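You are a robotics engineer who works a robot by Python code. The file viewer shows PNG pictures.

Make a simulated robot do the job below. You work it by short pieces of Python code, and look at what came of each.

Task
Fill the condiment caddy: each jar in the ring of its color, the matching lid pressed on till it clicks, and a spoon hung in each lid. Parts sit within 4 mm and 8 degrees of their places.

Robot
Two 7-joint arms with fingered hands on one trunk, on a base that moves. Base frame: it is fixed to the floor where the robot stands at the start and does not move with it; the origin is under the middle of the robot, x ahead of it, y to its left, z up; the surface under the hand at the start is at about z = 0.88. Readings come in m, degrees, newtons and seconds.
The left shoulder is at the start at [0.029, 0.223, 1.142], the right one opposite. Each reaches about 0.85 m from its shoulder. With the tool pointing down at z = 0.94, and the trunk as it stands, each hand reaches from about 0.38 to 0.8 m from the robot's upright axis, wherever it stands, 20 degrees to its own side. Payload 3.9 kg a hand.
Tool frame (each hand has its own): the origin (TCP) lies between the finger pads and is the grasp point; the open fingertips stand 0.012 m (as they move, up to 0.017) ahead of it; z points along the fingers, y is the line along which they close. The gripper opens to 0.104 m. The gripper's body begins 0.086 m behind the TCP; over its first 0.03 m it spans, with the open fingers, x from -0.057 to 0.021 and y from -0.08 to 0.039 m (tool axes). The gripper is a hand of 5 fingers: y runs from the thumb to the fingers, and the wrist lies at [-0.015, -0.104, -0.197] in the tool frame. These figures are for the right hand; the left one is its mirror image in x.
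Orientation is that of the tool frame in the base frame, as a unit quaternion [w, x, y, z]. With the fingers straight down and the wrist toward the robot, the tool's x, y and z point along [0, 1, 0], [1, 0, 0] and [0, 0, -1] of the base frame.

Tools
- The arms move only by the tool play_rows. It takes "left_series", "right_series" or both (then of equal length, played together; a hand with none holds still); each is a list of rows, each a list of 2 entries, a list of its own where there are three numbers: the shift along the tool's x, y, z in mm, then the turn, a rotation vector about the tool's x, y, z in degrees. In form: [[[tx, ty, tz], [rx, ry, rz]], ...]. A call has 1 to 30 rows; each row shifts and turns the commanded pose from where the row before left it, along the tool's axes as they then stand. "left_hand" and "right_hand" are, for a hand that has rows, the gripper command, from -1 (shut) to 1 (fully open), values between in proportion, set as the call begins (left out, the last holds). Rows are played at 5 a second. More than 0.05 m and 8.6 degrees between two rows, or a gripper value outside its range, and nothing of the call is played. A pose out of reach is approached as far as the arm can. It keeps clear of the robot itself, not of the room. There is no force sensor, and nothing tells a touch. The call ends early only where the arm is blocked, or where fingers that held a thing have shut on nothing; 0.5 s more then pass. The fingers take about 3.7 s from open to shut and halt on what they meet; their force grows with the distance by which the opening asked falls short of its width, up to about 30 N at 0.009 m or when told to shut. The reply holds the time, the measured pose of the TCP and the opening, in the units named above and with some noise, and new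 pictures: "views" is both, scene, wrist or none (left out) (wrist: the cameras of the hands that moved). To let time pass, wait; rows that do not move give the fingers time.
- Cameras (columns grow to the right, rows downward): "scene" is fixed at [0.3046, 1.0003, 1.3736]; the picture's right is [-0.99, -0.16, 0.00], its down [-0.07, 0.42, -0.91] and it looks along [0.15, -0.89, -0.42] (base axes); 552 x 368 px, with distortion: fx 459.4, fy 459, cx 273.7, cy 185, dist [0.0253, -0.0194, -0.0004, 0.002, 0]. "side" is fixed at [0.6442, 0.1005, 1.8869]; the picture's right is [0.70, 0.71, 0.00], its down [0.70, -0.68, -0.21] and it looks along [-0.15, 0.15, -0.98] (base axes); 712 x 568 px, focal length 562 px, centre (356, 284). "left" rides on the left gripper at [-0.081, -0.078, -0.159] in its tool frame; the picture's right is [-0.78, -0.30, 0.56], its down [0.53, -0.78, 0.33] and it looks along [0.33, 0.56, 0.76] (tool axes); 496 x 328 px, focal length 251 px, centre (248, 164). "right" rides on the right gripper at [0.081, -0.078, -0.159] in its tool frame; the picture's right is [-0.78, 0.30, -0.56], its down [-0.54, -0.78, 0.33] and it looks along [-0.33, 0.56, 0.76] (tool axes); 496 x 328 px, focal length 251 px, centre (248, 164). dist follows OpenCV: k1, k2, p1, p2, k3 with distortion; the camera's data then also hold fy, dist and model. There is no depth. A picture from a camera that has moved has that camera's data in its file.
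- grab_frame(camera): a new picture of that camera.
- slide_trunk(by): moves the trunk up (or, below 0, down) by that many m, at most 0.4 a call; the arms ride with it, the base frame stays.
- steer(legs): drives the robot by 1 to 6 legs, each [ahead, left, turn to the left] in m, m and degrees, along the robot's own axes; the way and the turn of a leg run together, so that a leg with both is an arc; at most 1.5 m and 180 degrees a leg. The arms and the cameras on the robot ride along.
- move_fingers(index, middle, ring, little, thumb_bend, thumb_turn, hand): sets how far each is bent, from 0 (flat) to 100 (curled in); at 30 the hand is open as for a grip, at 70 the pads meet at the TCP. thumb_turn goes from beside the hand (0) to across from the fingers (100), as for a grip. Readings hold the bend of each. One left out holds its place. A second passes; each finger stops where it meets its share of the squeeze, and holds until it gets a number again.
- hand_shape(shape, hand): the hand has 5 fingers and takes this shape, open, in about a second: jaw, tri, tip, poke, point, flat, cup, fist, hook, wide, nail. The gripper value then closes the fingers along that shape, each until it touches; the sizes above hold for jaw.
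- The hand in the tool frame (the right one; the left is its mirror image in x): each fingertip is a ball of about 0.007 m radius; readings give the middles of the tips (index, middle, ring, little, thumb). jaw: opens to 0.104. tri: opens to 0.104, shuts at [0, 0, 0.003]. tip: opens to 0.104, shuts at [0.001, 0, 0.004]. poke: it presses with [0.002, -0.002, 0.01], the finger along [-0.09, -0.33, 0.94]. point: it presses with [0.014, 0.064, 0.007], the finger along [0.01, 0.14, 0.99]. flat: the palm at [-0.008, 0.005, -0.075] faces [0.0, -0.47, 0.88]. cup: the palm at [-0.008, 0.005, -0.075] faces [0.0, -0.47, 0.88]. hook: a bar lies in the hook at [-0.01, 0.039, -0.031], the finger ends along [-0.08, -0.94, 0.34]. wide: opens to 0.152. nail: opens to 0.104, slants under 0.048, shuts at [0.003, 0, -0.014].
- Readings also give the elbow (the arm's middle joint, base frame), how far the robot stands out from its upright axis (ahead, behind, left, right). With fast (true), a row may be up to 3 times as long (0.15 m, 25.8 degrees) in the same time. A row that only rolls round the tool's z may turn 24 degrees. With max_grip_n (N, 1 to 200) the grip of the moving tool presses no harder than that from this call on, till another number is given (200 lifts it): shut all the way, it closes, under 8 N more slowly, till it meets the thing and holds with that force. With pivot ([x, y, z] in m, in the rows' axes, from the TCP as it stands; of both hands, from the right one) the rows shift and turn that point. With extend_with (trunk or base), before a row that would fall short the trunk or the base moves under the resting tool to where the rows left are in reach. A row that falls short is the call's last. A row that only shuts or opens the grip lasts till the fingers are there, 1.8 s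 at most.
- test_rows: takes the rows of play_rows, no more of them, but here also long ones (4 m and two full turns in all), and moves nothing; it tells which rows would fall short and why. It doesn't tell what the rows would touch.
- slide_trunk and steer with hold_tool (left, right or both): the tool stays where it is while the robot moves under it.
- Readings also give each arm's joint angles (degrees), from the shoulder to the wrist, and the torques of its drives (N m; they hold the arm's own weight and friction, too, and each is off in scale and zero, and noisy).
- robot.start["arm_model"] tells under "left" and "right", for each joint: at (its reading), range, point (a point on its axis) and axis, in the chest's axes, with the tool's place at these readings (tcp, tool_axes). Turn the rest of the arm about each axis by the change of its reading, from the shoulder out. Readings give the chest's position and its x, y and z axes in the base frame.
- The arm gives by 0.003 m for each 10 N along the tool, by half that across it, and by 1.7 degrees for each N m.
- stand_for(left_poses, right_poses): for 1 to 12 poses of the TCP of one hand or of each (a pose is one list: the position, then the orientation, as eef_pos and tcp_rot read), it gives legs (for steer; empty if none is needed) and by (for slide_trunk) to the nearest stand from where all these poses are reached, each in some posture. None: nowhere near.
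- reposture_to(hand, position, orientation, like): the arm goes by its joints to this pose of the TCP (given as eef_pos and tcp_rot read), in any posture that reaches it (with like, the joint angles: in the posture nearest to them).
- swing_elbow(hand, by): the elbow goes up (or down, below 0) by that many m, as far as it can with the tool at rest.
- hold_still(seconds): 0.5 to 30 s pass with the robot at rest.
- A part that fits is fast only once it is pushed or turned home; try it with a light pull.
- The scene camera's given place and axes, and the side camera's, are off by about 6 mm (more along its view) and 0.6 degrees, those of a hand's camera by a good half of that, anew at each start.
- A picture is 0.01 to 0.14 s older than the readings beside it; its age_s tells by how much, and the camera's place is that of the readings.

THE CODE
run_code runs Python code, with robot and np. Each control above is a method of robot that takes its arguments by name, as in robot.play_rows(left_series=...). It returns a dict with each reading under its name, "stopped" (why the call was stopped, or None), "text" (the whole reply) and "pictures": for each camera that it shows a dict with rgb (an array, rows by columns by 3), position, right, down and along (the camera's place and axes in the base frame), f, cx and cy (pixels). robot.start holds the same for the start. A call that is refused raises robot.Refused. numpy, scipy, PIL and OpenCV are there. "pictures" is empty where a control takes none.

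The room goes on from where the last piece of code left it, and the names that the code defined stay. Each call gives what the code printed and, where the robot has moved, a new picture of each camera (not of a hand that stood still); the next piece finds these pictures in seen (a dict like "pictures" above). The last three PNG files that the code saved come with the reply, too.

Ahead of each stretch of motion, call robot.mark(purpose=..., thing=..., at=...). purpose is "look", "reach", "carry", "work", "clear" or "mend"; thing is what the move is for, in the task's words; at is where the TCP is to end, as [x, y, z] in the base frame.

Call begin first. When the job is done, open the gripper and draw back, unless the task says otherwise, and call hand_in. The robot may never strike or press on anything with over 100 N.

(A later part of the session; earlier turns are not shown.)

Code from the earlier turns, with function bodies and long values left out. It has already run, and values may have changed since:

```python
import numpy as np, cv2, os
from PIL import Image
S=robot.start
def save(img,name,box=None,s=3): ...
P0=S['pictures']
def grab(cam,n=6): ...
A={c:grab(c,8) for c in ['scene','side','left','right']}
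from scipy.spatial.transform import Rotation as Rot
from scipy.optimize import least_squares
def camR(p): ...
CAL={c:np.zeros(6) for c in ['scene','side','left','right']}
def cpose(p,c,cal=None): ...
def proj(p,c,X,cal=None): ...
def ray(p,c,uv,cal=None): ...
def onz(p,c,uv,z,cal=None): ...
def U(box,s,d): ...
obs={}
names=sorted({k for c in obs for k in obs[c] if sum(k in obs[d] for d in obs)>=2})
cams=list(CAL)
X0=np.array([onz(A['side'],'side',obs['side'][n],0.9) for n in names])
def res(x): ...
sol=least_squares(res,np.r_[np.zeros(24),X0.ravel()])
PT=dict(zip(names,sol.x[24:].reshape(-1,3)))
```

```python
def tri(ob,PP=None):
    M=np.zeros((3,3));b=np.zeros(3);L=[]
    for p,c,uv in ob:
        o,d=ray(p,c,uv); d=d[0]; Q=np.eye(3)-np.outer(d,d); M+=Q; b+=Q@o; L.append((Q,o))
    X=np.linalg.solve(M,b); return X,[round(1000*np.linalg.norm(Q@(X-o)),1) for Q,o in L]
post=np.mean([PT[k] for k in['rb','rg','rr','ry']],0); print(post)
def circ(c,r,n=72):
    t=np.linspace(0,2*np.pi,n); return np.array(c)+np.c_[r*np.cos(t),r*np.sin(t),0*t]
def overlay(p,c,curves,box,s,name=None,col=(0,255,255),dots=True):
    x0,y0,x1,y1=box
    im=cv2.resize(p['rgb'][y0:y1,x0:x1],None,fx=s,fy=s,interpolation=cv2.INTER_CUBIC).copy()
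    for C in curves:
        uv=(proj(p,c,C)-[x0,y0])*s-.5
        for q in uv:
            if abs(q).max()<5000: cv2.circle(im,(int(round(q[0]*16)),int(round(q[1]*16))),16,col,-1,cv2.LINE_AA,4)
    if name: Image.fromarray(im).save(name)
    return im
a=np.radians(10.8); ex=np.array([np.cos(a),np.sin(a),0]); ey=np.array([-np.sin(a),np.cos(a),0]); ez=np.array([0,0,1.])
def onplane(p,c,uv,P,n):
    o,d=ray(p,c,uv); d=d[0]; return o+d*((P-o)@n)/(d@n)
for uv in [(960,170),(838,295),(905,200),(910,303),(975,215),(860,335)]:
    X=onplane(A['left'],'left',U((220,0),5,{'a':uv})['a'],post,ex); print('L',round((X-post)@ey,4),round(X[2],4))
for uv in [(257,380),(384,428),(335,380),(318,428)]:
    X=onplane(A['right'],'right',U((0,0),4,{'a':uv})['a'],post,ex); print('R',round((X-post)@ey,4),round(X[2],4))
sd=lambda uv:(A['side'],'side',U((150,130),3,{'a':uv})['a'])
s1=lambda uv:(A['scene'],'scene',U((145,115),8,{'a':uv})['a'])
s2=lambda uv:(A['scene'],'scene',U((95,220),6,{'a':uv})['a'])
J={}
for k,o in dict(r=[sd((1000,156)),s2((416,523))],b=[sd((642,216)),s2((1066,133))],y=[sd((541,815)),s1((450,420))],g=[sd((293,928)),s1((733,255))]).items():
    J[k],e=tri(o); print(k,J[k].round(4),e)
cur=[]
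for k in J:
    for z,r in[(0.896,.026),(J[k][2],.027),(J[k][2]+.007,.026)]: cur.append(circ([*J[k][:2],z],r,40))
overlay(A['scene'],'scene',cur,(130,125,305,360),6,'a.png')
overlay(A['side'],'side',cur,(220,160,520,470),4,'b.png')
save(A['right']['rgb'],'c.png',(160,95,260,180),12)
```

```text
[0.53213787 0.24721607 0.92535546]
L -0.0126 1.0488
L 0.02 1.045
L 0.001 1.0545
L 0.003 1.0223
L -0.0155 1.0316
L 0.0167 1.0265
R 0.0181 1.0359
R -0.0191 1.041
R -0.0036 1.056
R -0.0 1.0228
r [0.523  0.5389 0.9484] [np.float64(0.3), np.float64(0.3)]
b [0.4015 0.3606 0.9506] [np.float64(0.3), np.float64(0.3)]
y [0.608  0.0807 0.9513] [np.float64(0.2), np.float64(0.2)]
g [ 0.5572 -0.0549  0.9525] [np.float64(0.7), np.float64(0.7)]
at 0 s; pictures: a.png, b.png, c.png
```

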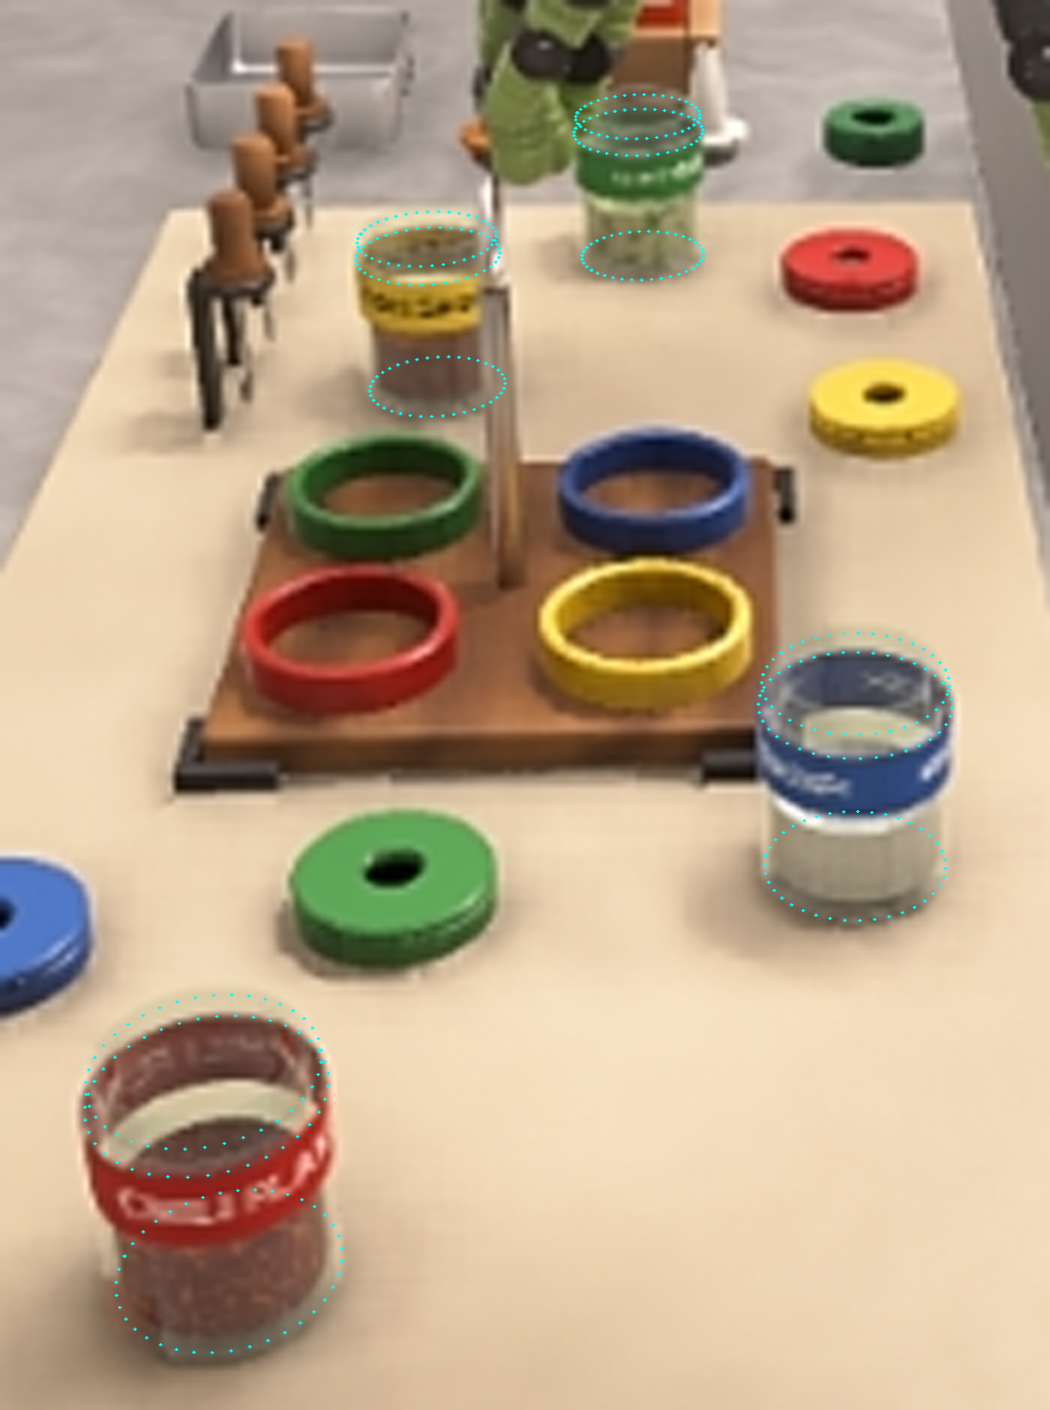

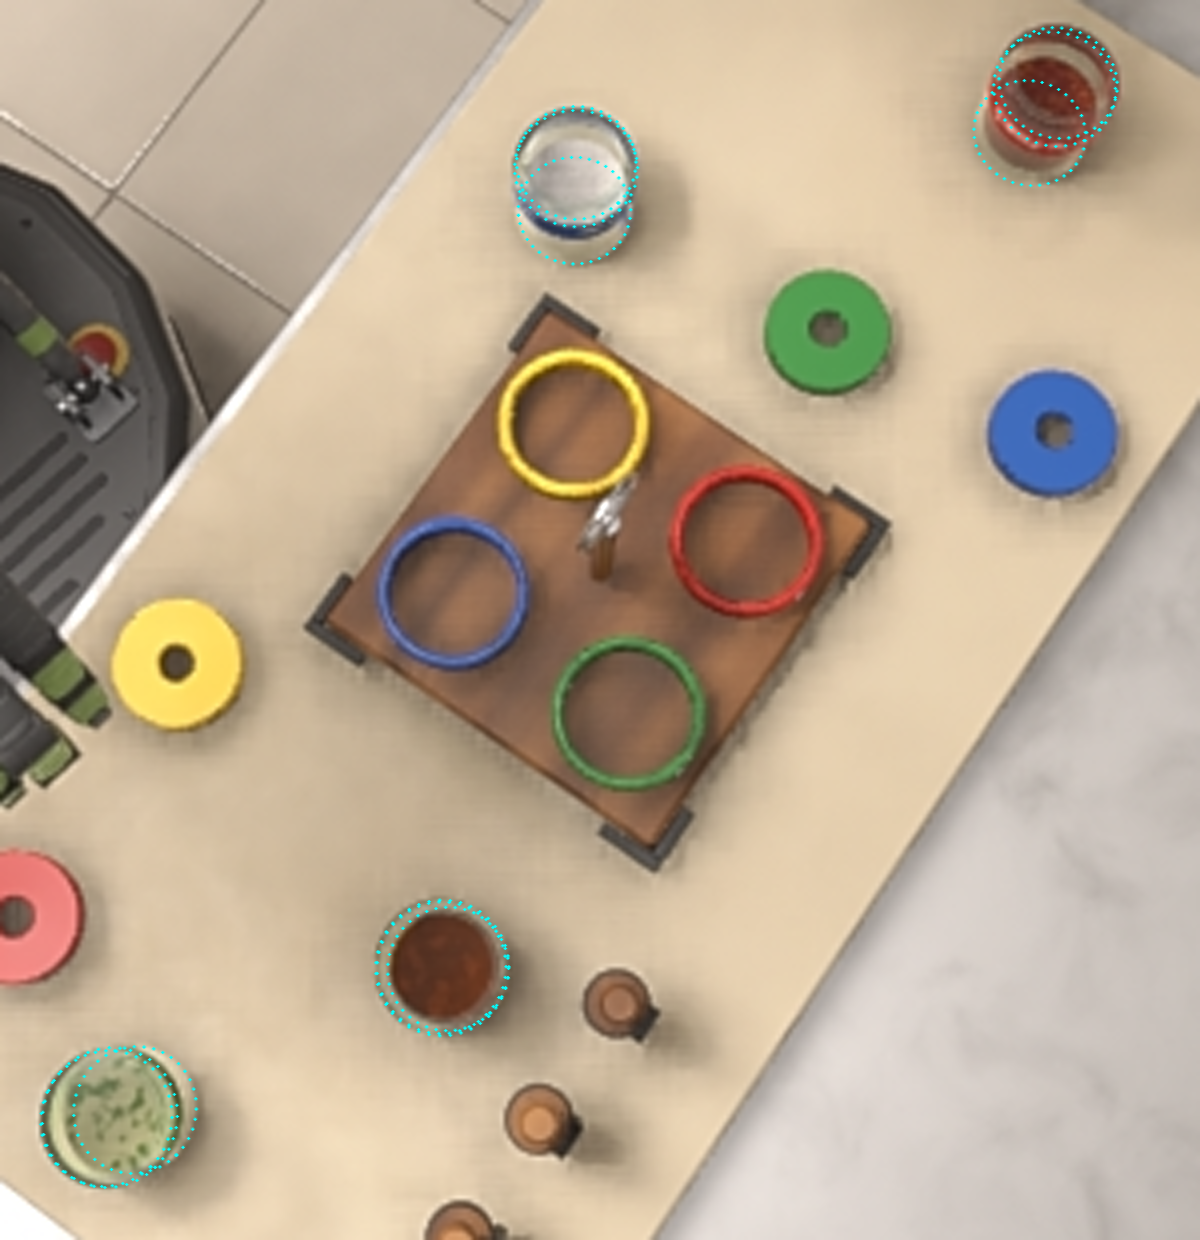

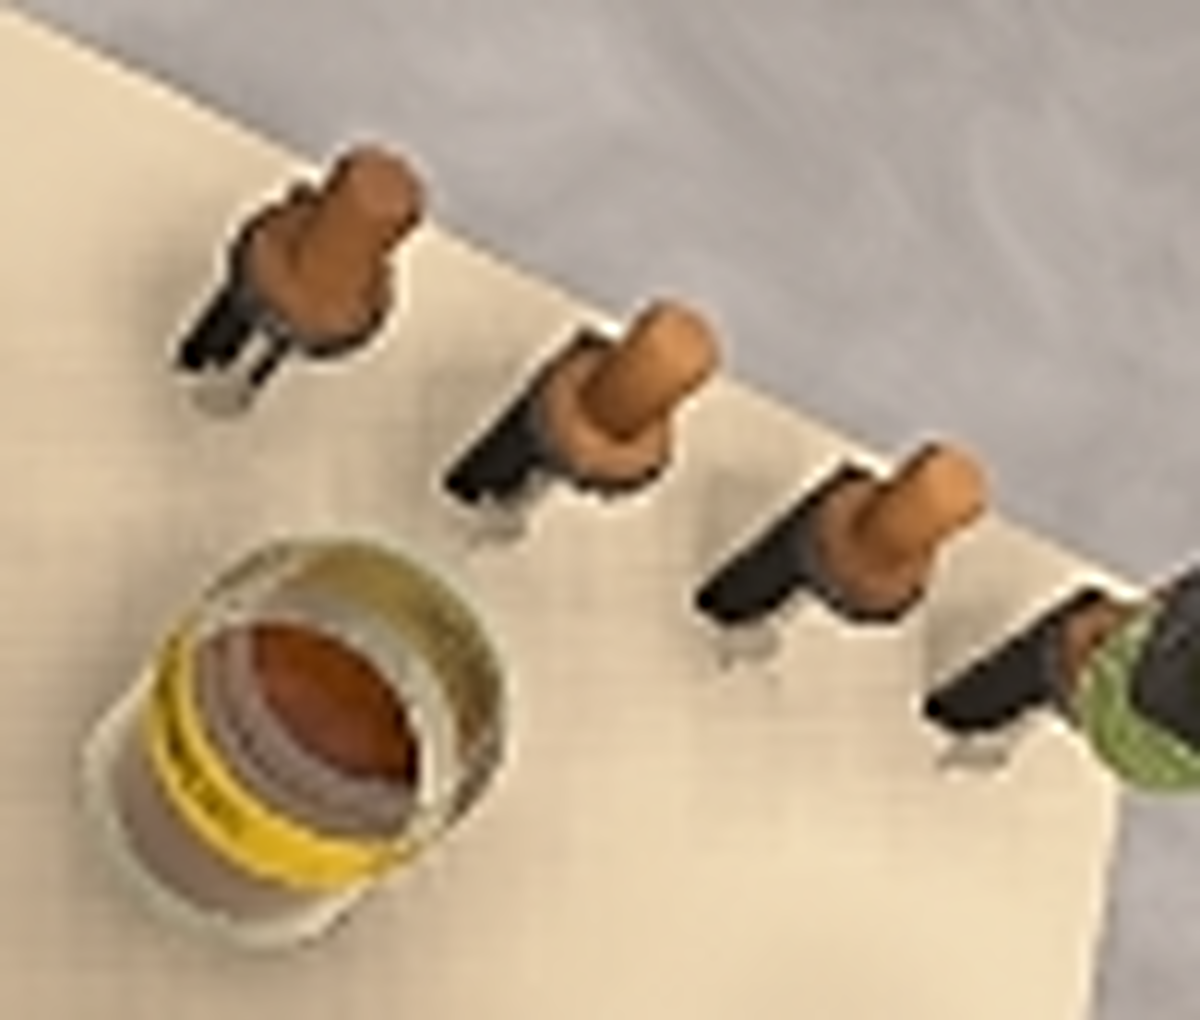

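```python
for i in range(3):
    r=robot.grab_frame(camera='left'); p=r['pictures']['left']; print(list(r.keys()),p['position'],p['along'],p['right'])
R0=np.array([[0,1,0],[1,0,0],[0,0,-1.]]).T
def RY(psi,roll=0,pitch=0): return Rot.from_euler('z',psi,degrees=True).as_matrix()@R0@Rot.from_euler('yx',[roll,pitch],degrees=True).as_matrix()
def quat(R): q=Rot.from_matrix(R).as_quat(); return [float(q[3]),*map(float,q[:3])]
def Rq(q): return Rot.from_quat([*q[1:],q[0]]).as_matrix()
def relrow(p0,Ra,p1,Rb): return [list(map(float,Ra.T@(np.array(p1)-p0)*1000)),list(map(float,Rot.from_matrix(Ra.T@Rb).as_rotvec(degrees=True)))]
CUR={h:(np.array(S[h+'_eef_pos']),Rq(S[h+'_tcp_rot'])) for h in['left','right']}
def test(h,poses):
    p,R=CUR[h]; rows=[]
    for q,Q in poses: rows.append(relrow(p,R,q,Q)); p,R=np.array(q),Q
    return robot.test_rows(**{h+'_series':rows})['text']
def T(h,xy,z,psi): print(h,np.round(xy[:2],3),z,psi,'->',test(h,[([*xy[:2],1.1],RY(psi)),([*xy[:2],z],RY(psi))]))
T('left',J['r'],.942,0);T('left',PT['rr'],.956,-40)
T('right',J['g'],.942,20);T('right',PT['rg'],.956,45)
T('left',J['y'],.942,-30);T('left',PT['ry'],.956,40)
T('right',J['b'],.942,55);T('right',PT['rb'],.956,-15)
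T('left',PT['rb'],.956,90);T('left',PT['rg'],.97,-75);T('left',PT['lr'],.91,-30);T('left',PT['ly'],.91,0);T('left',PT['lb'],.91,20)
T('left',PT['s1'],.98,0);T('left',PT['s2'],.98,0);T('right',PT['s3'],.98,10)
```

```text
['stopped', 'text', 'taken', 'pictures'] [0.3217 0.3588 1.3128] [ 0.5553  0.333  -0.762 ] [-0.297  -0.7765 -0.5556]
['stopped', 'text', 'taken', 'pictures'] [0.3217 0.3588 1.3128] [ 0.5553  0.333  -0.762 ] [-0.297  -0.7765 -0.5556]
['stopped', 'text', 'taken', 'pictures'] [0.3217 0.3588 1.3128] [ 0.5553  0.333  -0.762 ] [-0.297  -0.7765 -0.5556]
left [0.523 0.539] 0.942 0 -> every row is in reach
left fingertips at the last pose, as now bent (base frame): [[0.58, 0.531, 0.94], [0.581, 0.548, 0.939], [0.582, 0.565, 0.943], [0.579, 0.58, 0.962], [0.463, 0.537, 0.941]]
left [0.568 0.301] 0.956 -40 -> every row is in reach
left fingertips at the last pose, as now bent (base frame): [[0.608, 0.258, 0.953], [0.62, 0.27, 0.952], [0.632, 0.282, 0.956], [0.639, 0.296, 0.975], [0.523, 0.337, 0.954]]
right [ 0.557 -0.055] 0.942 20 -> every row is in reach
right fingertips at the last pose, as now bent (base frame): [[0.609, -0.031, 0.94], [0.615, -0.046, 0.939], [0.621, -0.062, 0.943], [0.625, -0.077, 0.962], [0.501, -0.076, 0.941]]
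right [0.586 0.211] 0.956 45 -> right hand would fall short: row 1 (row 1: joint 7 at its end (1 is at the shoulder); short by 0.005 m and 1.0 degrees; another posture of the arm reaches the last pose; with extend_with the robot looks for a place from which the rows are in reach)
right fingertips at the last pose, as now bent (base frame): [[0.621, 0.255, 0.954], [0.634, 0.244, 0.953], [0.646, 0.232, 0.957], [0.655, 0.22, 0.976], [0.543, 0.168, 0.955]]
left [0.608 0.081] 0.942 -30 -> left hand would fall short: row 1, 2 (row 1: joint 1, 2 at its end (1 is at the shoulder); short by 0.037 m and 3.0 degrees; another posture of the arm reaches the last pose; with extend_with the robot looks for a place from which the rows are in reach)
left fingertips at the last pose, as now bent (base frame): [[0.655, 0.045, 0.939], [0.664, 0.059, 0.938], [0.673, 0.073, 0.942], [0.678, 0.088, 0.961], [0.556, 0.109, 0.94]]
left [0.479 0.284] 0.956 40 -> every row is in reach
left fingertips at the last pose, as now bent (base frame): [[0.526, 0.315, 0.953], [0.516, 0.329, 0.952], [0.506, 0.342, 0.956], [0.494, 0.352, 0.975], [0.433, 0.244, 0.954]]
right [0.401 0.361] 0.942 55 -> right hand would fall short: row 1, 2 (row 1: the arm would meet the robot's body; short by 0.07 m and 12.0 degrees; no clear posture reaches the last pose from here; it does with the base 0.071 m ahead and 0.071 to the left; it does with the tool turned by [15.0, 3.0, 0.0] degrees about the base axes; with extend_with the robot looks for a place from which the rows are in reach)
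right fingertips at the last pose, as now bent (base frame): [[0.428, 0.41, 0.94], [0.442, 0.401, 0.939], [0.456, 0.391, 0.943], [0.468, 0.381, 0.962], [0.366, 0.311, 0.941]]
right [0.496 0.193] 0.956 -15 -> every row is in reach
right fingertips at the last pose, as now bent (base frame): [[0.552, 0.183, 0.954], [0.548, 0.166, 0.953], [0.544, 0.15, 0.957], [0.538, 0.136, 0.976], [0.437, 0.207, 0.955]]
left [0.496 0.193] 0.956 90 -> left hand would fall short: row 1, 2 (row 1: joint 2, 6 at its end (1 is at the shoulder); short by 0.046 m and 15.0 degrees; another posture of the arm reaches the last pose; with extend_with the robot looks for a place from which the rows are in reach)
left fingertips at the last pose, as now bent (base frame): [[0.501, 0.25, 0.953], [0.484, 0.251, 0.952], [0.467, 0.252, 0.956], [0.452, 0.249, 0.975], [0.495, 0.133, 0.954]]
left [0.586 0.211] 0.97 -75 -> every row is in reach
left fingertips at the last pose, as now bent (base frame): [[0.595, 0.152, 0.967], [0.611, 0.155, 0.966], [0.628, 0.159, 0.97], [0.642, 0.165, 0.989], [0.57, 0.266, 0.968]]
left [ 0.464 -0.036] 0.91 -30 -> left hand would fall short: row 1, 2 (row 1: the arm would meet the other arm; short by 0.107 m and 7.0 degrees; another posture of the arm reaches the last pose; with extend_with the robot looks for a place from which the rows are in reach)
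left fingertips at the last pose, as now bent (base frame): [[0.511, -0.071, 0.907], [0.52, -0.057, 0.906], [0.529, -0.043, 0.91], [0.534, -0.028, 0.929], [0.412, -0.008, 0.908]]
left [0.432 0.087] 0.91 0 -> left hand would fall short: row 2 (row 2: joint 1, 2 at its end (1 is at the shoulder); short by 0.03 m and 0.0 degrees; another posture of the arm reaches the last pose; with extend_with the robot looks for a place from which the rows are in reach)
left fingertips at the last pose, as now bent (base frame): [[0.489, 0.079, 0.907], [0.49, 0.096, 0.906], [0.491, 0.113, 0.91], [0.488, 0.128, 0.929], [0.372, 0.085, 0.908]]
left [0.63  0.437] 0.91 20 -> every row is in reach
left fingertips at the last pose, as now bent (base frame): [[0.686, 0.45, 0.907], [0.681, 0.466, 0.906], [0.676, 0.482, 0.91], [0.668, 0.496, 0.929], [0.574, 0.415, 0.908]]
left [0.668 0.122] 0.98 0 -> left hand would fall short: row 1, 2 (row 1: joint 1, 2 at its end (1 is at the shoulder); short by 0.072 m and 0.0 degrees; another posture of the arm reaches the last pose; with extend_with the robot looks for a place from which the rows are in reach)
left fingertips at the last pose, as now bent (base frame): [[0.726, 0.114, 0.977], [0.727, 0.131, 0.976], [0.728, 0.148, 0.98], [0.725, 0.163, 0.999], [0.609, 0.12, 0.978]]
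left [0.678 0.068] 0.98 0 -> left hand would fall short: row 1, 2 (row 1: joint 1, 2 at its end (1 is at the shoulder); short by 0.118 m and 0.0 degrees; another posture of the arm reaches the last pose; with extend_with the robot looks for a place from which the rows are in reach)
left fingertips at the last pose, as now bent (base frame): [[0.735, 0.06, 0.977], [0.736, 0.077, 0.976], [0.737, 0.094, 0.98], [0.734, 0.109, 0.999], [0.618, 0.066, 0.978]]
right [0.688 0.015] 0.98 10 -> every row is in reach
right fingertips at the last pose, as now bent (base frame): [[0.743, 0.03, 0.978], [0.747, 0.014, 0.977], [0.75, -0.003, 0.981], [0.75, -0.018, 1.0], [0.629, 0.004, 0.979]]
at 0 s; pictures: scene, side
```

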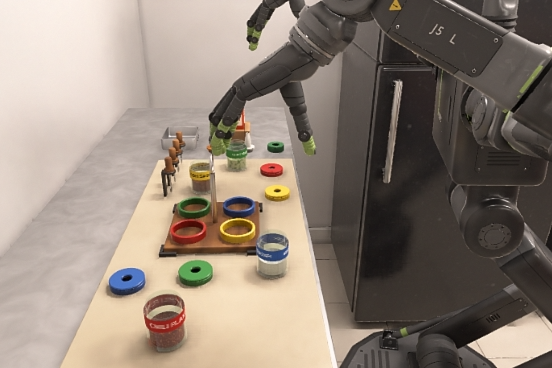

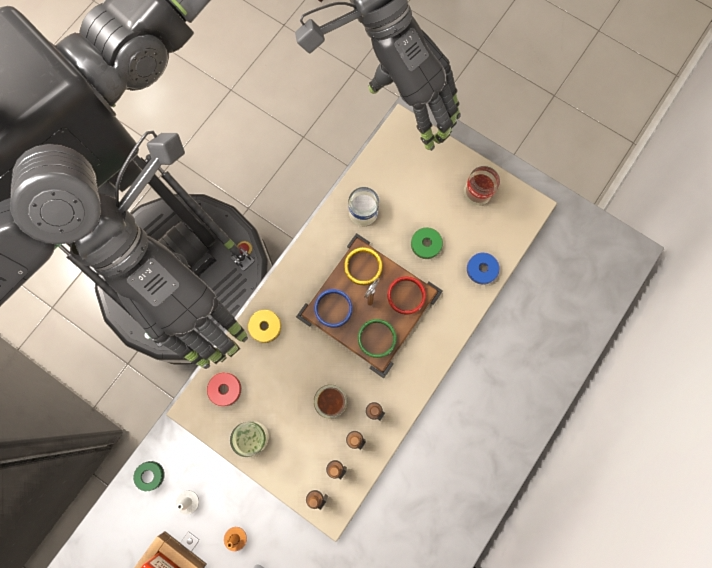

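```python
AM=S['arm_model']
def fk(h,q):
    m=AM[h]; R=np.eye(3); t=np.zeros(3); pts=[];axs=[]
    for i in range(7):
        ax=np.array(m['axis'][i]); ax=ax/np.linalg.norm(ax); p=np.array(m['point'][i])
        pts.append(R@p+t); axs.append(R@ax)
        th=np.radians(q[i]-m['at'][i]); K=np.array([[0,-ax[2],ax[1]],[ax[2],0,-ax[0]],[-ax[1],ax[0],0]])
        Q=np.eye(3)+np.sin(th)*K+(1-np.cos(th))*K@K
        t=t+R@(p-Q@p); R=R@Q
    return R@np.array(m['tcp'])+t, R@np.array(m['tool_axes']).T, np.array(pts),np.array(axs)
def ik(h,p,R,q0,ch,it=60):
    cp,cR=ch; p=cR.T@(np.array(p)-cp); R=cR.T@R; q=np.array(q0,float); rg=np.array(AM[h]['range'])
    for i in range(it):
        x,Q,pts,axs=fk(h,q)
        e=np.r_[p-x,.3*Rot.from_matrix(R@Q.T).as_rotvec()]
        if np.linalg.norm(e)<2e-4: break
        Jm=np.r_[np.cross(axs,x-pts).T,.3*axs.T]
        dq=np.degrees(Jm.T@np.linalg.solve(Jm@Jm.T+1e-3*np.eye(6),e)); dq*=min(1,25/abs(dq).max())
        q=np.clip(q+dq,rg[:,0],rg[:,1])
    return q,np.linalg.norm(e),cR@pts[3]+cp
CH=(np.array(S['chest position']),np.array(S['chest axes']).T)
rng=np.random.default_rng(0)
def sols(h,p,R,ch,n=25):
    rg=np.array(AM[h]['range']); out=[]
    for i in range(n):
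        q,e,el=ik(h,p,R,rng.uniform(rg[:,0],rg[:,1])*.8,ch)
        if e<1e-3: out.append((min((q-rg[:,0]).min(),(rg[:,1]-q).min()),q,el))
    return sorted(out,key=lambda o:-o[0])
for h,p,psi in[('left',[*J['r'][:2],.942],0),('left',[*J['y'][:2],.942],-20),('left',[*PT['ry'][:2],.956],40),('right',[*J['g'][:2],.942],20),('right',[*PT['rg'][:2],.956],45)]:
    print(h,np.round(p,3),psi)
    for m,q,el in sols(h,p,RY(psi),CH)[:6]: print('   ',round(m),q.round(),el.round(2))
for z in(.1,.2,.3):
    B=onz(A['side'],'side',[(271,262),(262,232),(243,210),(205,194),(150,357),(110,330),(96,300)],z); print(z,B[:,:2].round(3).tolist())
print('edge',onz(A['side'],'side',[(170,410),(235,316),(375,128),(398,97)],.892).round(3))
save(A['scene']['rgb'],'a.png',(195,0,375,170),6)
save(A['side']['rgb'],'b.png',(0,110,270,380),4)
```

```text
left [0.523 0.539 0.942] 0
    45 [ 46.  68. -23.  79.  71. -70.  -2.] [0.13 0.52 1.06]
    44 [ 45.  67. -20.  79.  69. -71.  -3.] [0.13 0.52 1.05]
    43 [ 44.  67. -19.  79.  69. -72.  -3.] [0.13 0.52 1.05]
    37 [ 41.  61.  -9.  79.  62. -78.  -5.] [0.14 0.51 1.02]
    26 [118.   9. 121.  79. -82. -60. -94.] [0.32 0.29 1.26]
    26 [ 94.   3.  90.  79. 127.  85.  97.] [0.35 0.26 1.14]
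left [0.608 0.081 0.942] -20
    52 [ 97.  29. -95.  84.  69. -57.  42.] [0.32 0.37 1.16]
    49 [ 99.  29. -98.  84.  71. -56.  43.] [0.32 0.36 1.16]
    48 [ 99.  29. -99.  84.  71. -55.  43.] [0.32 0.36 1.17]
    45 [ 82.  28. -73.  84.  58. -70.  35.] [0.32 0.36 1.09]
    38 [ 74.  24. -59.  84.  50. -77.  30.] [0.32 0.34 1.05]
    32 [ 68.  20. -48.  84.  43. -83.  24.] [0.32 0.32 1.02]
left [0.479 0.284 0.956] 40
    26 [ 119.   53. -119.  118.   63.  -85.  106.] [0.22 0.47 1.22]
    10 [-44. 137.  39. 118.  70. -70. 113.] [0.22 0.44 1.29]
    10 [ 133.   45. -137.  118. -111.   73.  -69.] [0.22 0.45 1.28]
    5 [  70.   52.  -58.  118.   44. -110.   88.] [0.23 0.47 1.06]
    3 [-63. 127.  63. 118.  63. -86. 106.] [0.22 0.47 1.22]
    3 [ -38.  144.   28.  118. -106.   61.  -64.] [0.22 0.41 1.33]
right [ 0.557 -0.055  0.942] 20
    45 [  97.   30.  -94.   96. -117.   63. -127.] [ 0.32 -0.37  1.15]
    40 [ 81.  29. -73.  96.  54. -75.  45.] [ 0.32 -0.36  1.08]
    39 [ 80.  28. -71.  96.  53. -76.  44.] [ 0.32 -0.36  1.07]
    38 [  83.   29.  -75.   96. -125.   74. -134.] [ 0.32 -0.37  1.09]
    32 [ 112.   27. -115.   96. -108.   49. -120.] [ 0.32 -0.36  1.22]
    23 [ 60.  17. -42.  96.  35. -92.  28.] [ 0.3  -0.3   0.98]
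right [0.586 0.211 0.956] 45
    7 [ 93. -16. -85.  40.  78. -57.  13.] [ 0.34 -0.11  1.14]
    7 [ 98. -16. -97.  40.  90. -52.  14.] [ 0.34 -0.11  1.16]
    5 [  94.  -16.  -87.   40. -100.   56. -167.] [ 0.34 -0.11  1.14]
    3 [ 82. -20. -55.  40.  47. -68.   7.] [ 0.33 -0.1   1.09]
    0 [ 78. -23. -43.  40.  36. -71.   3.] [ 0.32 -0.08  1.07]
    0 [  83.  -19.  -59.   40. -129.   67. -172.] [ 0.33 -0.1   1.09]
0.1 [[0.116, 0.23], [0.019, 0.278], [-0.082, 0.285], [-0.214, 0.231], [0.077, -0.253], [-0.079, -0.289], [-0.187, -0.26]]
0.2 [[0.145, 0.223], [0.054, 0.268], [-0.042, 0.275], [-0.166, 0.224], [0.108, -0.233], [-0.038, -0.267], [-0.14, -0.239]]
0.3 [[0.175, 0.216], [0.089, 0.259], [-0.001, 0.264], [-0.118, 0.217], [0.14, -0.213], [0.002, -0.245], [-0.094, -0.219]]
edge [[ 0.422 -0.128  0.892]
 [ 0.378  0.061  0.892]
 [ 0.294  0.497  0.892]
 [ 0.278  0.576  0.892]]
at 0 s; pictures: a.png, b.png
```

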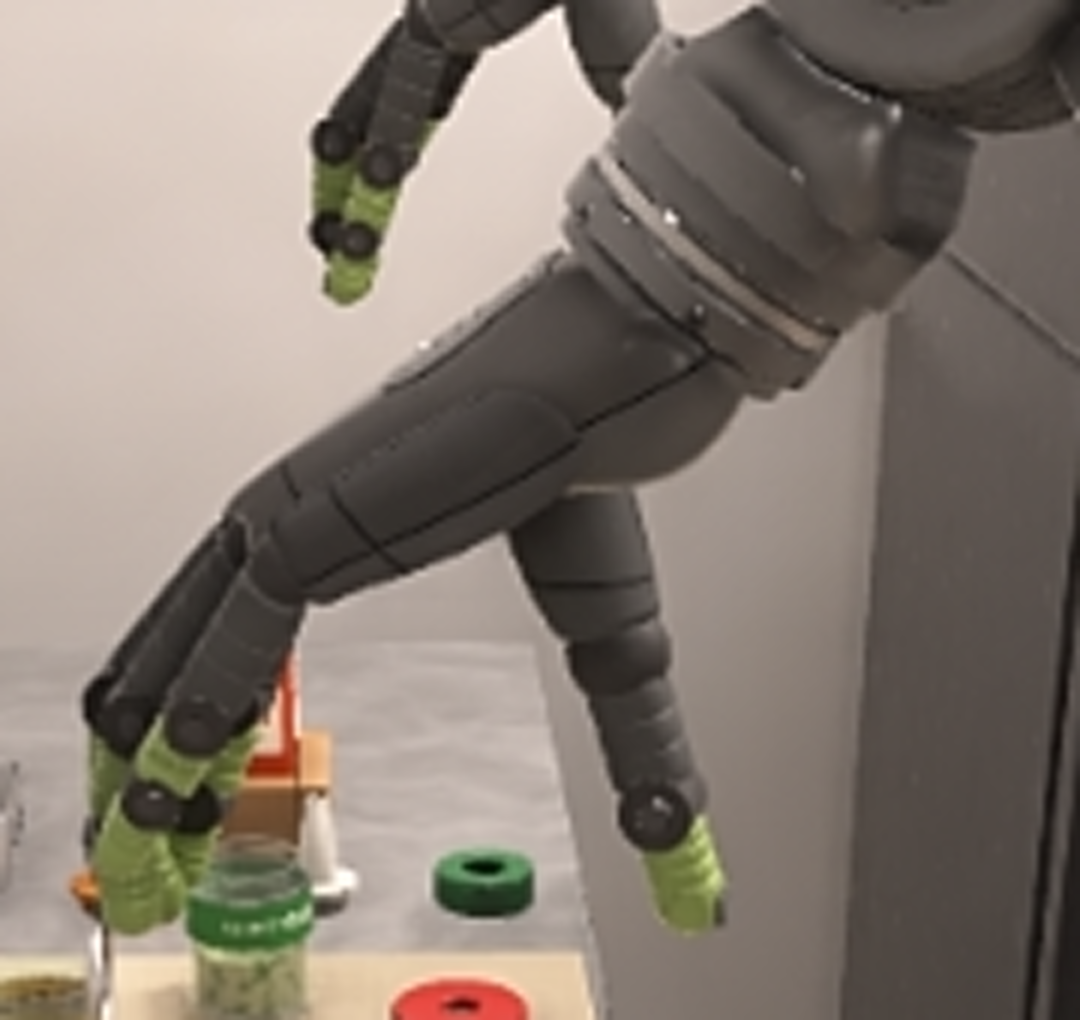

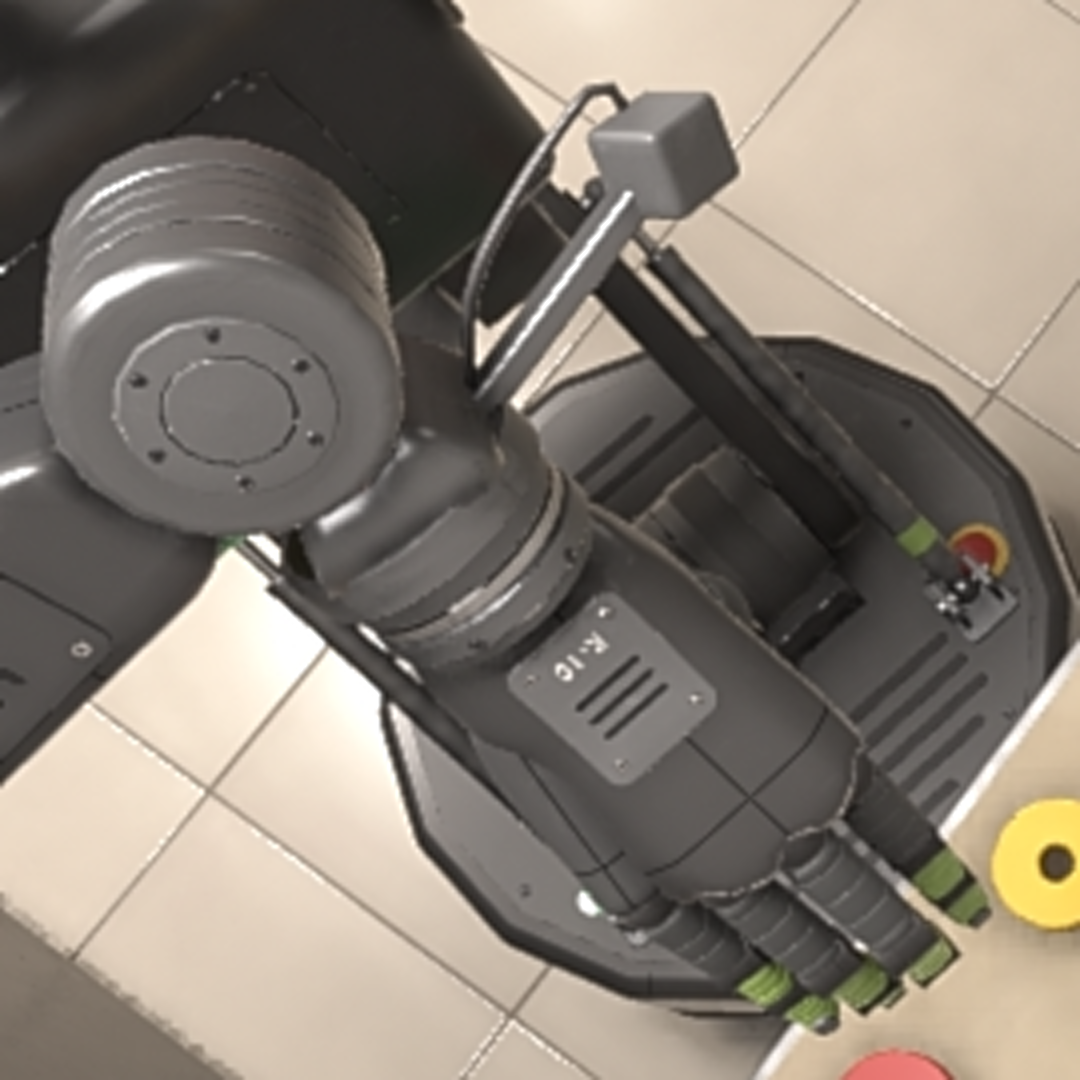

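```python
pl,Rl=CUR['left']
for nm,uv,xs in [('pinkyMCP',(320,603),[.045]),('palm',(410,575),[.045]),('palm',(510,525),[.045,.02]),('palm',(565,490),[.045,.02]),('thenar',(660,485),[.02,0]),('wristring',(765,398),[.015]),('thumbtip',(690,932),[0]),('thumbjoint',(657,820),[0]),('thumbbase',(510,535),[0]),('thumbbase',(635,495),[0]),('fingertip',(135,932),[.028]),('PIP',(85,700),[.01])]:
    for x in xs:
        X=onplane(A['scene'],'scene',U((195,0),6,{'a':uv})['a'],pl+Rl[:,0]*x,Rl[:,0]); print(nm,(Rl.T@(X-pl)).round(3))
ft=[CUR[h][0]+np.array(S[h+'_fingertips'])@CUR[h][1].T for h in['left','right']]
i1=overlay(A['scene'],'scene',ft,(195,0,335,170),6,'a.png',col=(255,0,0))
i2=overlay(A['left'],'left',ft[:1],(170,110,310,320),5,col=(255,0,0)); i3=overlay(A['right'],'right',ft[1:],(186,110,326,320),5,col=(255,0,0))
Image.fromarray(np.hstack([i2,i3])).save('b.png')
```

```text
pinkyMCP [ 0.045  0.011 -0.073]
palm [ 0.045 -0.007 -0.079]
palm [ 0.045 -0.026 -0.09 ]
palm [ 0.02  -0.023 -0.084]
palm [ 0.045 -0.037 -0.097]
palm [ 0.02  -0.034 -0.091]
thenar [ 0.02  -0.053 -0.093]
thenar [-0.    -0.051 -0.088]
wristring [ 0.015 -0.072 -0.109]
thumbtip [ 0.    -0.061  0.01 ]
thumbjoint [-0.    -0.053 -0.016]
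thumbbase [-0.    -0.02  -0.076]
thumbbase [-0.    -0.046 -0.086]
fingertip [0.028 0.057 0.006]
PIP [ 0.01   0.07  -0.039]
at 0 s; pictures: a.png, b.png
```

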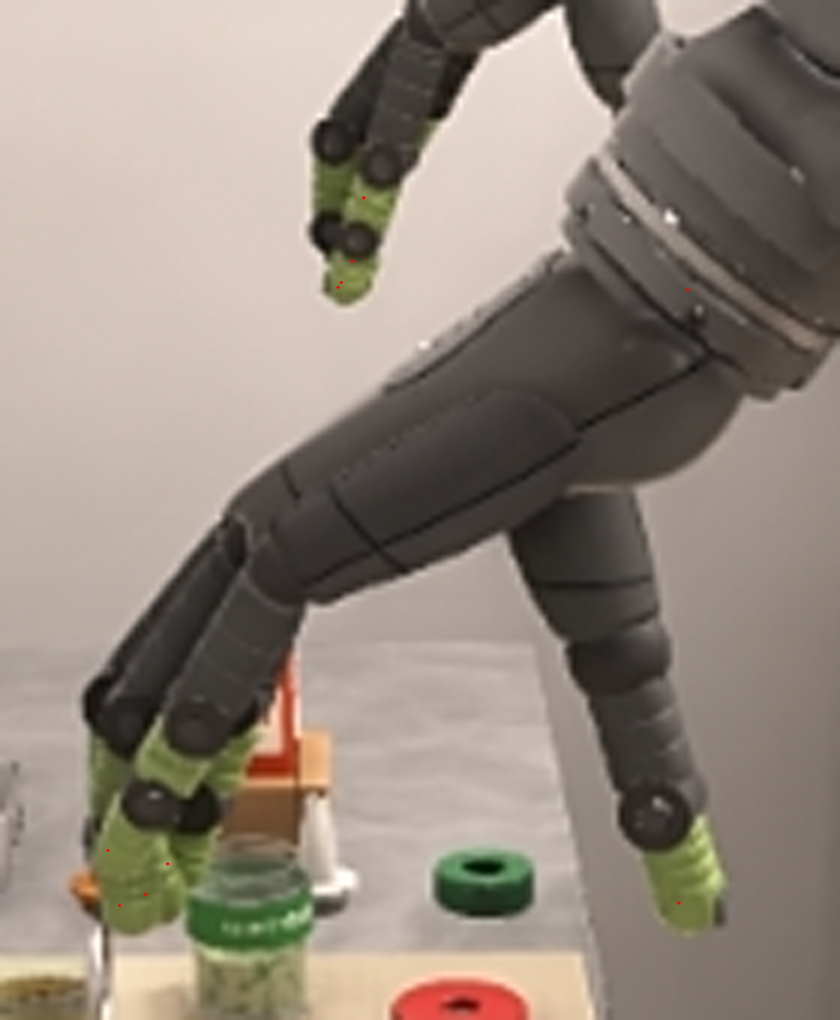

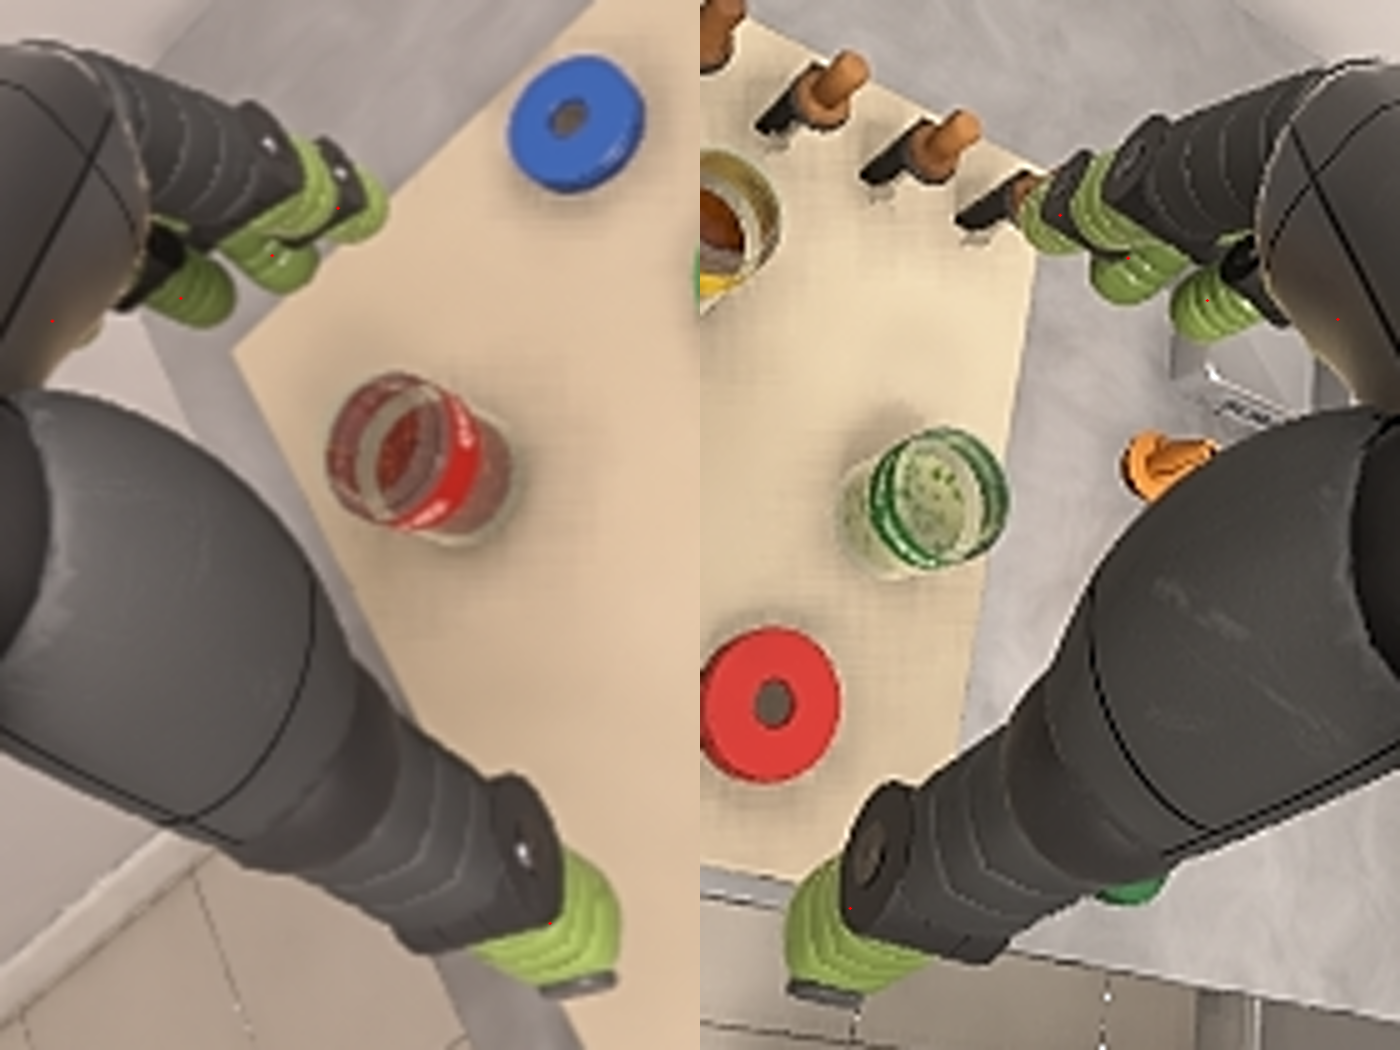

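```python
def chest(u,v,hd,dz=0):
    b=post+u*ex+v*ey; Rz=Rot.from_euler('z',hd,degrees=True).as_matrix()
    return (np.array([b[0],b[1],0])+Rz@(CH[0]-[0,.003,0])+[0,0,dz],Rz@CH[1])
Q0={'left':[90,30,-85,85,65,-60,40],'right':[97,20,-94,80,-110,60,-130]}
def best(h,p,psi,ch):
    rg=np.array(AM[h]['range']); b=(-99,None)
    for d in(-25,0,25):
        q0=np.array(Q0[h],float)+[d*.6,0,-d,0,0,0,0]
        q,e,el=ik(h,p,RY(psi),q0,ch,40)
        m=min((q-rg[:,0]).min(),(rg[:,1]-q).min()) if e<1e-3 else -1000*e
        if m>b[0]: b=(m,q)
    return b
jobs=dict(Lyj=('left',J['y'],.942,-35),Lyl=('left',PT['ly'],.91,-40),Lyr=('left',PT['ry'],.956,38),Lgr=('left',PT['rg'],.97,-78),Lrj=('left',J['r'],.942,0),
 Rgj=('right',J['g'],.942,20),Rgr=('right',PT['rg'],.956,50),Rbj=('right',J['b'],.942,50),Rbl=('right',PT['lb'],.91,35),Rbr=('right',PT['rb'],.956,-17),Rrr=('right',PT['rr'],.97,98),Rrl=('right',PT['lr'],.91,30))
print(list(jobs))
for st in [(-.569,-.143,0),(-.53,0,10.8),(-.53,.02,10.8),(-.53,.04,10.8),(-.53,.07,10.8),(-.53,.1,10.8),(-.53,0,20),(-.53,-.05,25),(-.53,.04,20),(-.53,.1,0)]:
    print(st,[round(best(h,[*p[:2],z],psi,chest(*st))[0]) for h,p,z,psi in jobs.values()])
def P7(p,z,psi): return [float(p[0]),float(p[1]),z,*quat(RY(psi))]
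for skip in([],['Lyj']):
    print(robot.stand_for(left_poses=[P7(*j[1:]) for k,j in jobs.items() if j[0]=='left' and k not in skip],right_poses=[P7(*j[1:]) for k,j in jobs.items() if j[0]=='right' and k not in skip])['text'])
```

```text
['Lyj', 'Lyl', 'Lyr', 'Lgr', 'Lrj', 'Rgj', 'Rgr', 'Rbj', 'Rbl', 'Rbr', 'Rrr', 'Rrl']
(-0.569, -0.143, 0) [54, 22, 26, 39, 61, 46, -16, -99, -99, 1, -99, 30]
(-0.53, 0, 10.8) [17, 32, 20, 32, 50, 32, 16, 30, -60, 29, -99, 14]
(-0.53, 0.02, 10.8) [13, 29, 20, 29, 49, 29, 13, 33, -11, 30, -99, 15]
(-0.53, 0.04, 10.8) [8, 25, 19, 25, 48, 25, 11, 36, 8, 31, -99, 17]
(-0.53, 0.07, 10.8) [0, 20, 18, 19, 47, 21, 6, 32, 16, 32, -99, 17]
(-0.53, 0.1, 10.8) [-99, 15, 18, 12, 47, 13, 2, 29, 22, 29, -99, 8]
(-0.53, 0, 20) [2, 23, 24, 13, 56, 24, 23, 35, 18, 26, -99, 8]
(-0.53, -0.05, 25) [4, 26, 28, 9, 58, 18, 33, 36, 15, 23, -99, 2]
(-0.53, 0.04, 20) [-98, 16, 22, 1, 55, 25, 18, 29, 27, 27, -99, 11]
(-0.53, 0.1, 0) [13, 27, 14, 34, 37, 10, -33, 35, -47, 34, -99, 10]
legs: [[0.075, 0.225, 0.0]]
by: 0.0
legs: [[0.075, 0.3, 0.0]]
by: 0.0
at 0 s; pictures: scene, side
```

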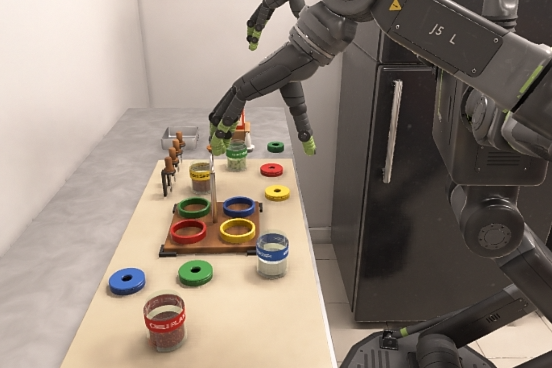

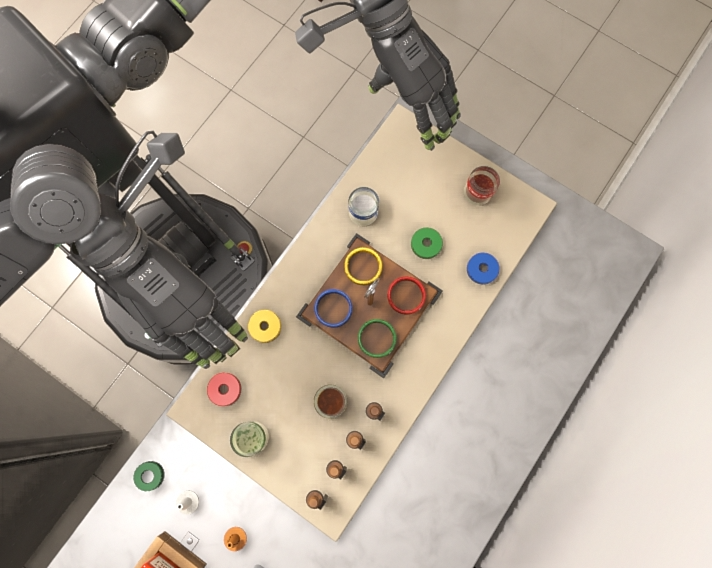

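```python
Q0['right']=[90,30,-85,85,65,-60,40]
jobs['Lyj']=('left',J['y'],.942,-28); jobs['Rbl']=('right',PT['lb'],.91,35); jobs['Rs4']=('right',PT['s4'],.98,20)
print(list(jobs))
for st in [(-.52,0,10.8),(-.52,.03,10.8),(-.52,.04,10.8),(-.52,.0,15),(-.52,.02,15),(-.52,-.02,19),(-.52,.01,15,-.04),(-.52,.01,15,.04),(-.51,.03,10.8)]:
    print(st,[round(best(h,[*p[:2],z],psi,chest(*st))[0]) for h,p,z,psi in jobs.values()])
ch=chest(-.52,.035,10.8)
for k,(h,p,z,psi) in jobs.items():
    print(k,best(h,[*p[:2],z],psi,ch)[1].round(),round(best(h,[*p[:2],1.05],psi,ch)[0]))
print(post-.52*ex+.035*ey)
save(A['scene']['rgb'],'a.png',(280,100,552,368),4)
save(A['right']['rgb'],'b.png',(0,220,330,328),4)
```

```text
['Lyj', 'Lyl', 'Lyr', 'Lgr', 'Lrj', 'Rgj', 'Rgr', 'Rbj', 'Rbl', 'Rbr', 'Rrr', 'Rrl', 'Rs4']
(-0.52, 0, 10.8) [17, 32, 19, 34, 47, 29, 53, 30, -38, 19, 33, 12, 53]
(-0.52, 0.03, 10.8) [11, 27, 18, 29, 46, 32, 53, 35, 8, 20, 38, 14, 54]
(-0.52, 0.04, 10.8) [9, 25, 18, 27, 46, 32, 53, 35, 11, 20, 39, 15, 54]
(-0.52, 0.0, 15) [11, 28, 21, 26, 51, 26, 50, 34, 9, 17, 41, 9, 53]
(-0.52, 0.02, 15) [7, 25, 20, 23, 50, 28, 49, 34, 15, 18, 43, 10, 53]
(-0.52, -0.02, 19) [9, 27, 23, 22, 57, 22, 48, 35, 13, 15, 44, 5, 52]
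(-0.52, 0.01, 15, -0.04) [9, 26, 19, 24, 51, 27, 51, 36, 12, 16, 41, 9, 48]
(-0.52, 0.01, 15, 0.04) [9, 26, 22, 25, 51, 27, 50, 36, 11, 19, 42, 11, 58]
(-0.51, 0.03, 10.8) [12, 27, 17, 31, 43, 29, 51, 34, 11, 19, 39, 12, 54]
Lyj [ 91. -13. -86.  52.  68. -59.  30.] 9
Lyl [ 88.   3. -91. 100.  56. -65.  53.] 26
Lyr [ 105.   13. -100.  103.   66.  -97.  116.] 15
Lgr [ 96.   5. -89.  51. 118. -66. -48.] 26
Lrj [ 90.  55. -85.  98.  67. -61.  37.] 45
Rgj [ 111.   74. -110.  112.   72.  -53.   36.] 35
Rgr [ 91.  35. -84.  91.  76. -59.  19.] 49
Rbj [ 92.  13. -88. 109.  57. -72.  61.] 36
Rbl [ 89. -13. -86.  34.  66. -55.  28.] 6
Rbr [ 107.   24. -102.  111.   65.  -95.  115.] 17
Rrr [ 97.  16. -91.  61. 119. -65. -48.] 37
Rrl [ 109.   84. -114.  129.   66.  -50.   35.] 18
Rs4 [ 93.  52. -82.  75.  79. -61.  15.] 46
[0.01479015 0.18415784 0.92535546]
at 0 s; pictures: a.png, b.png
```

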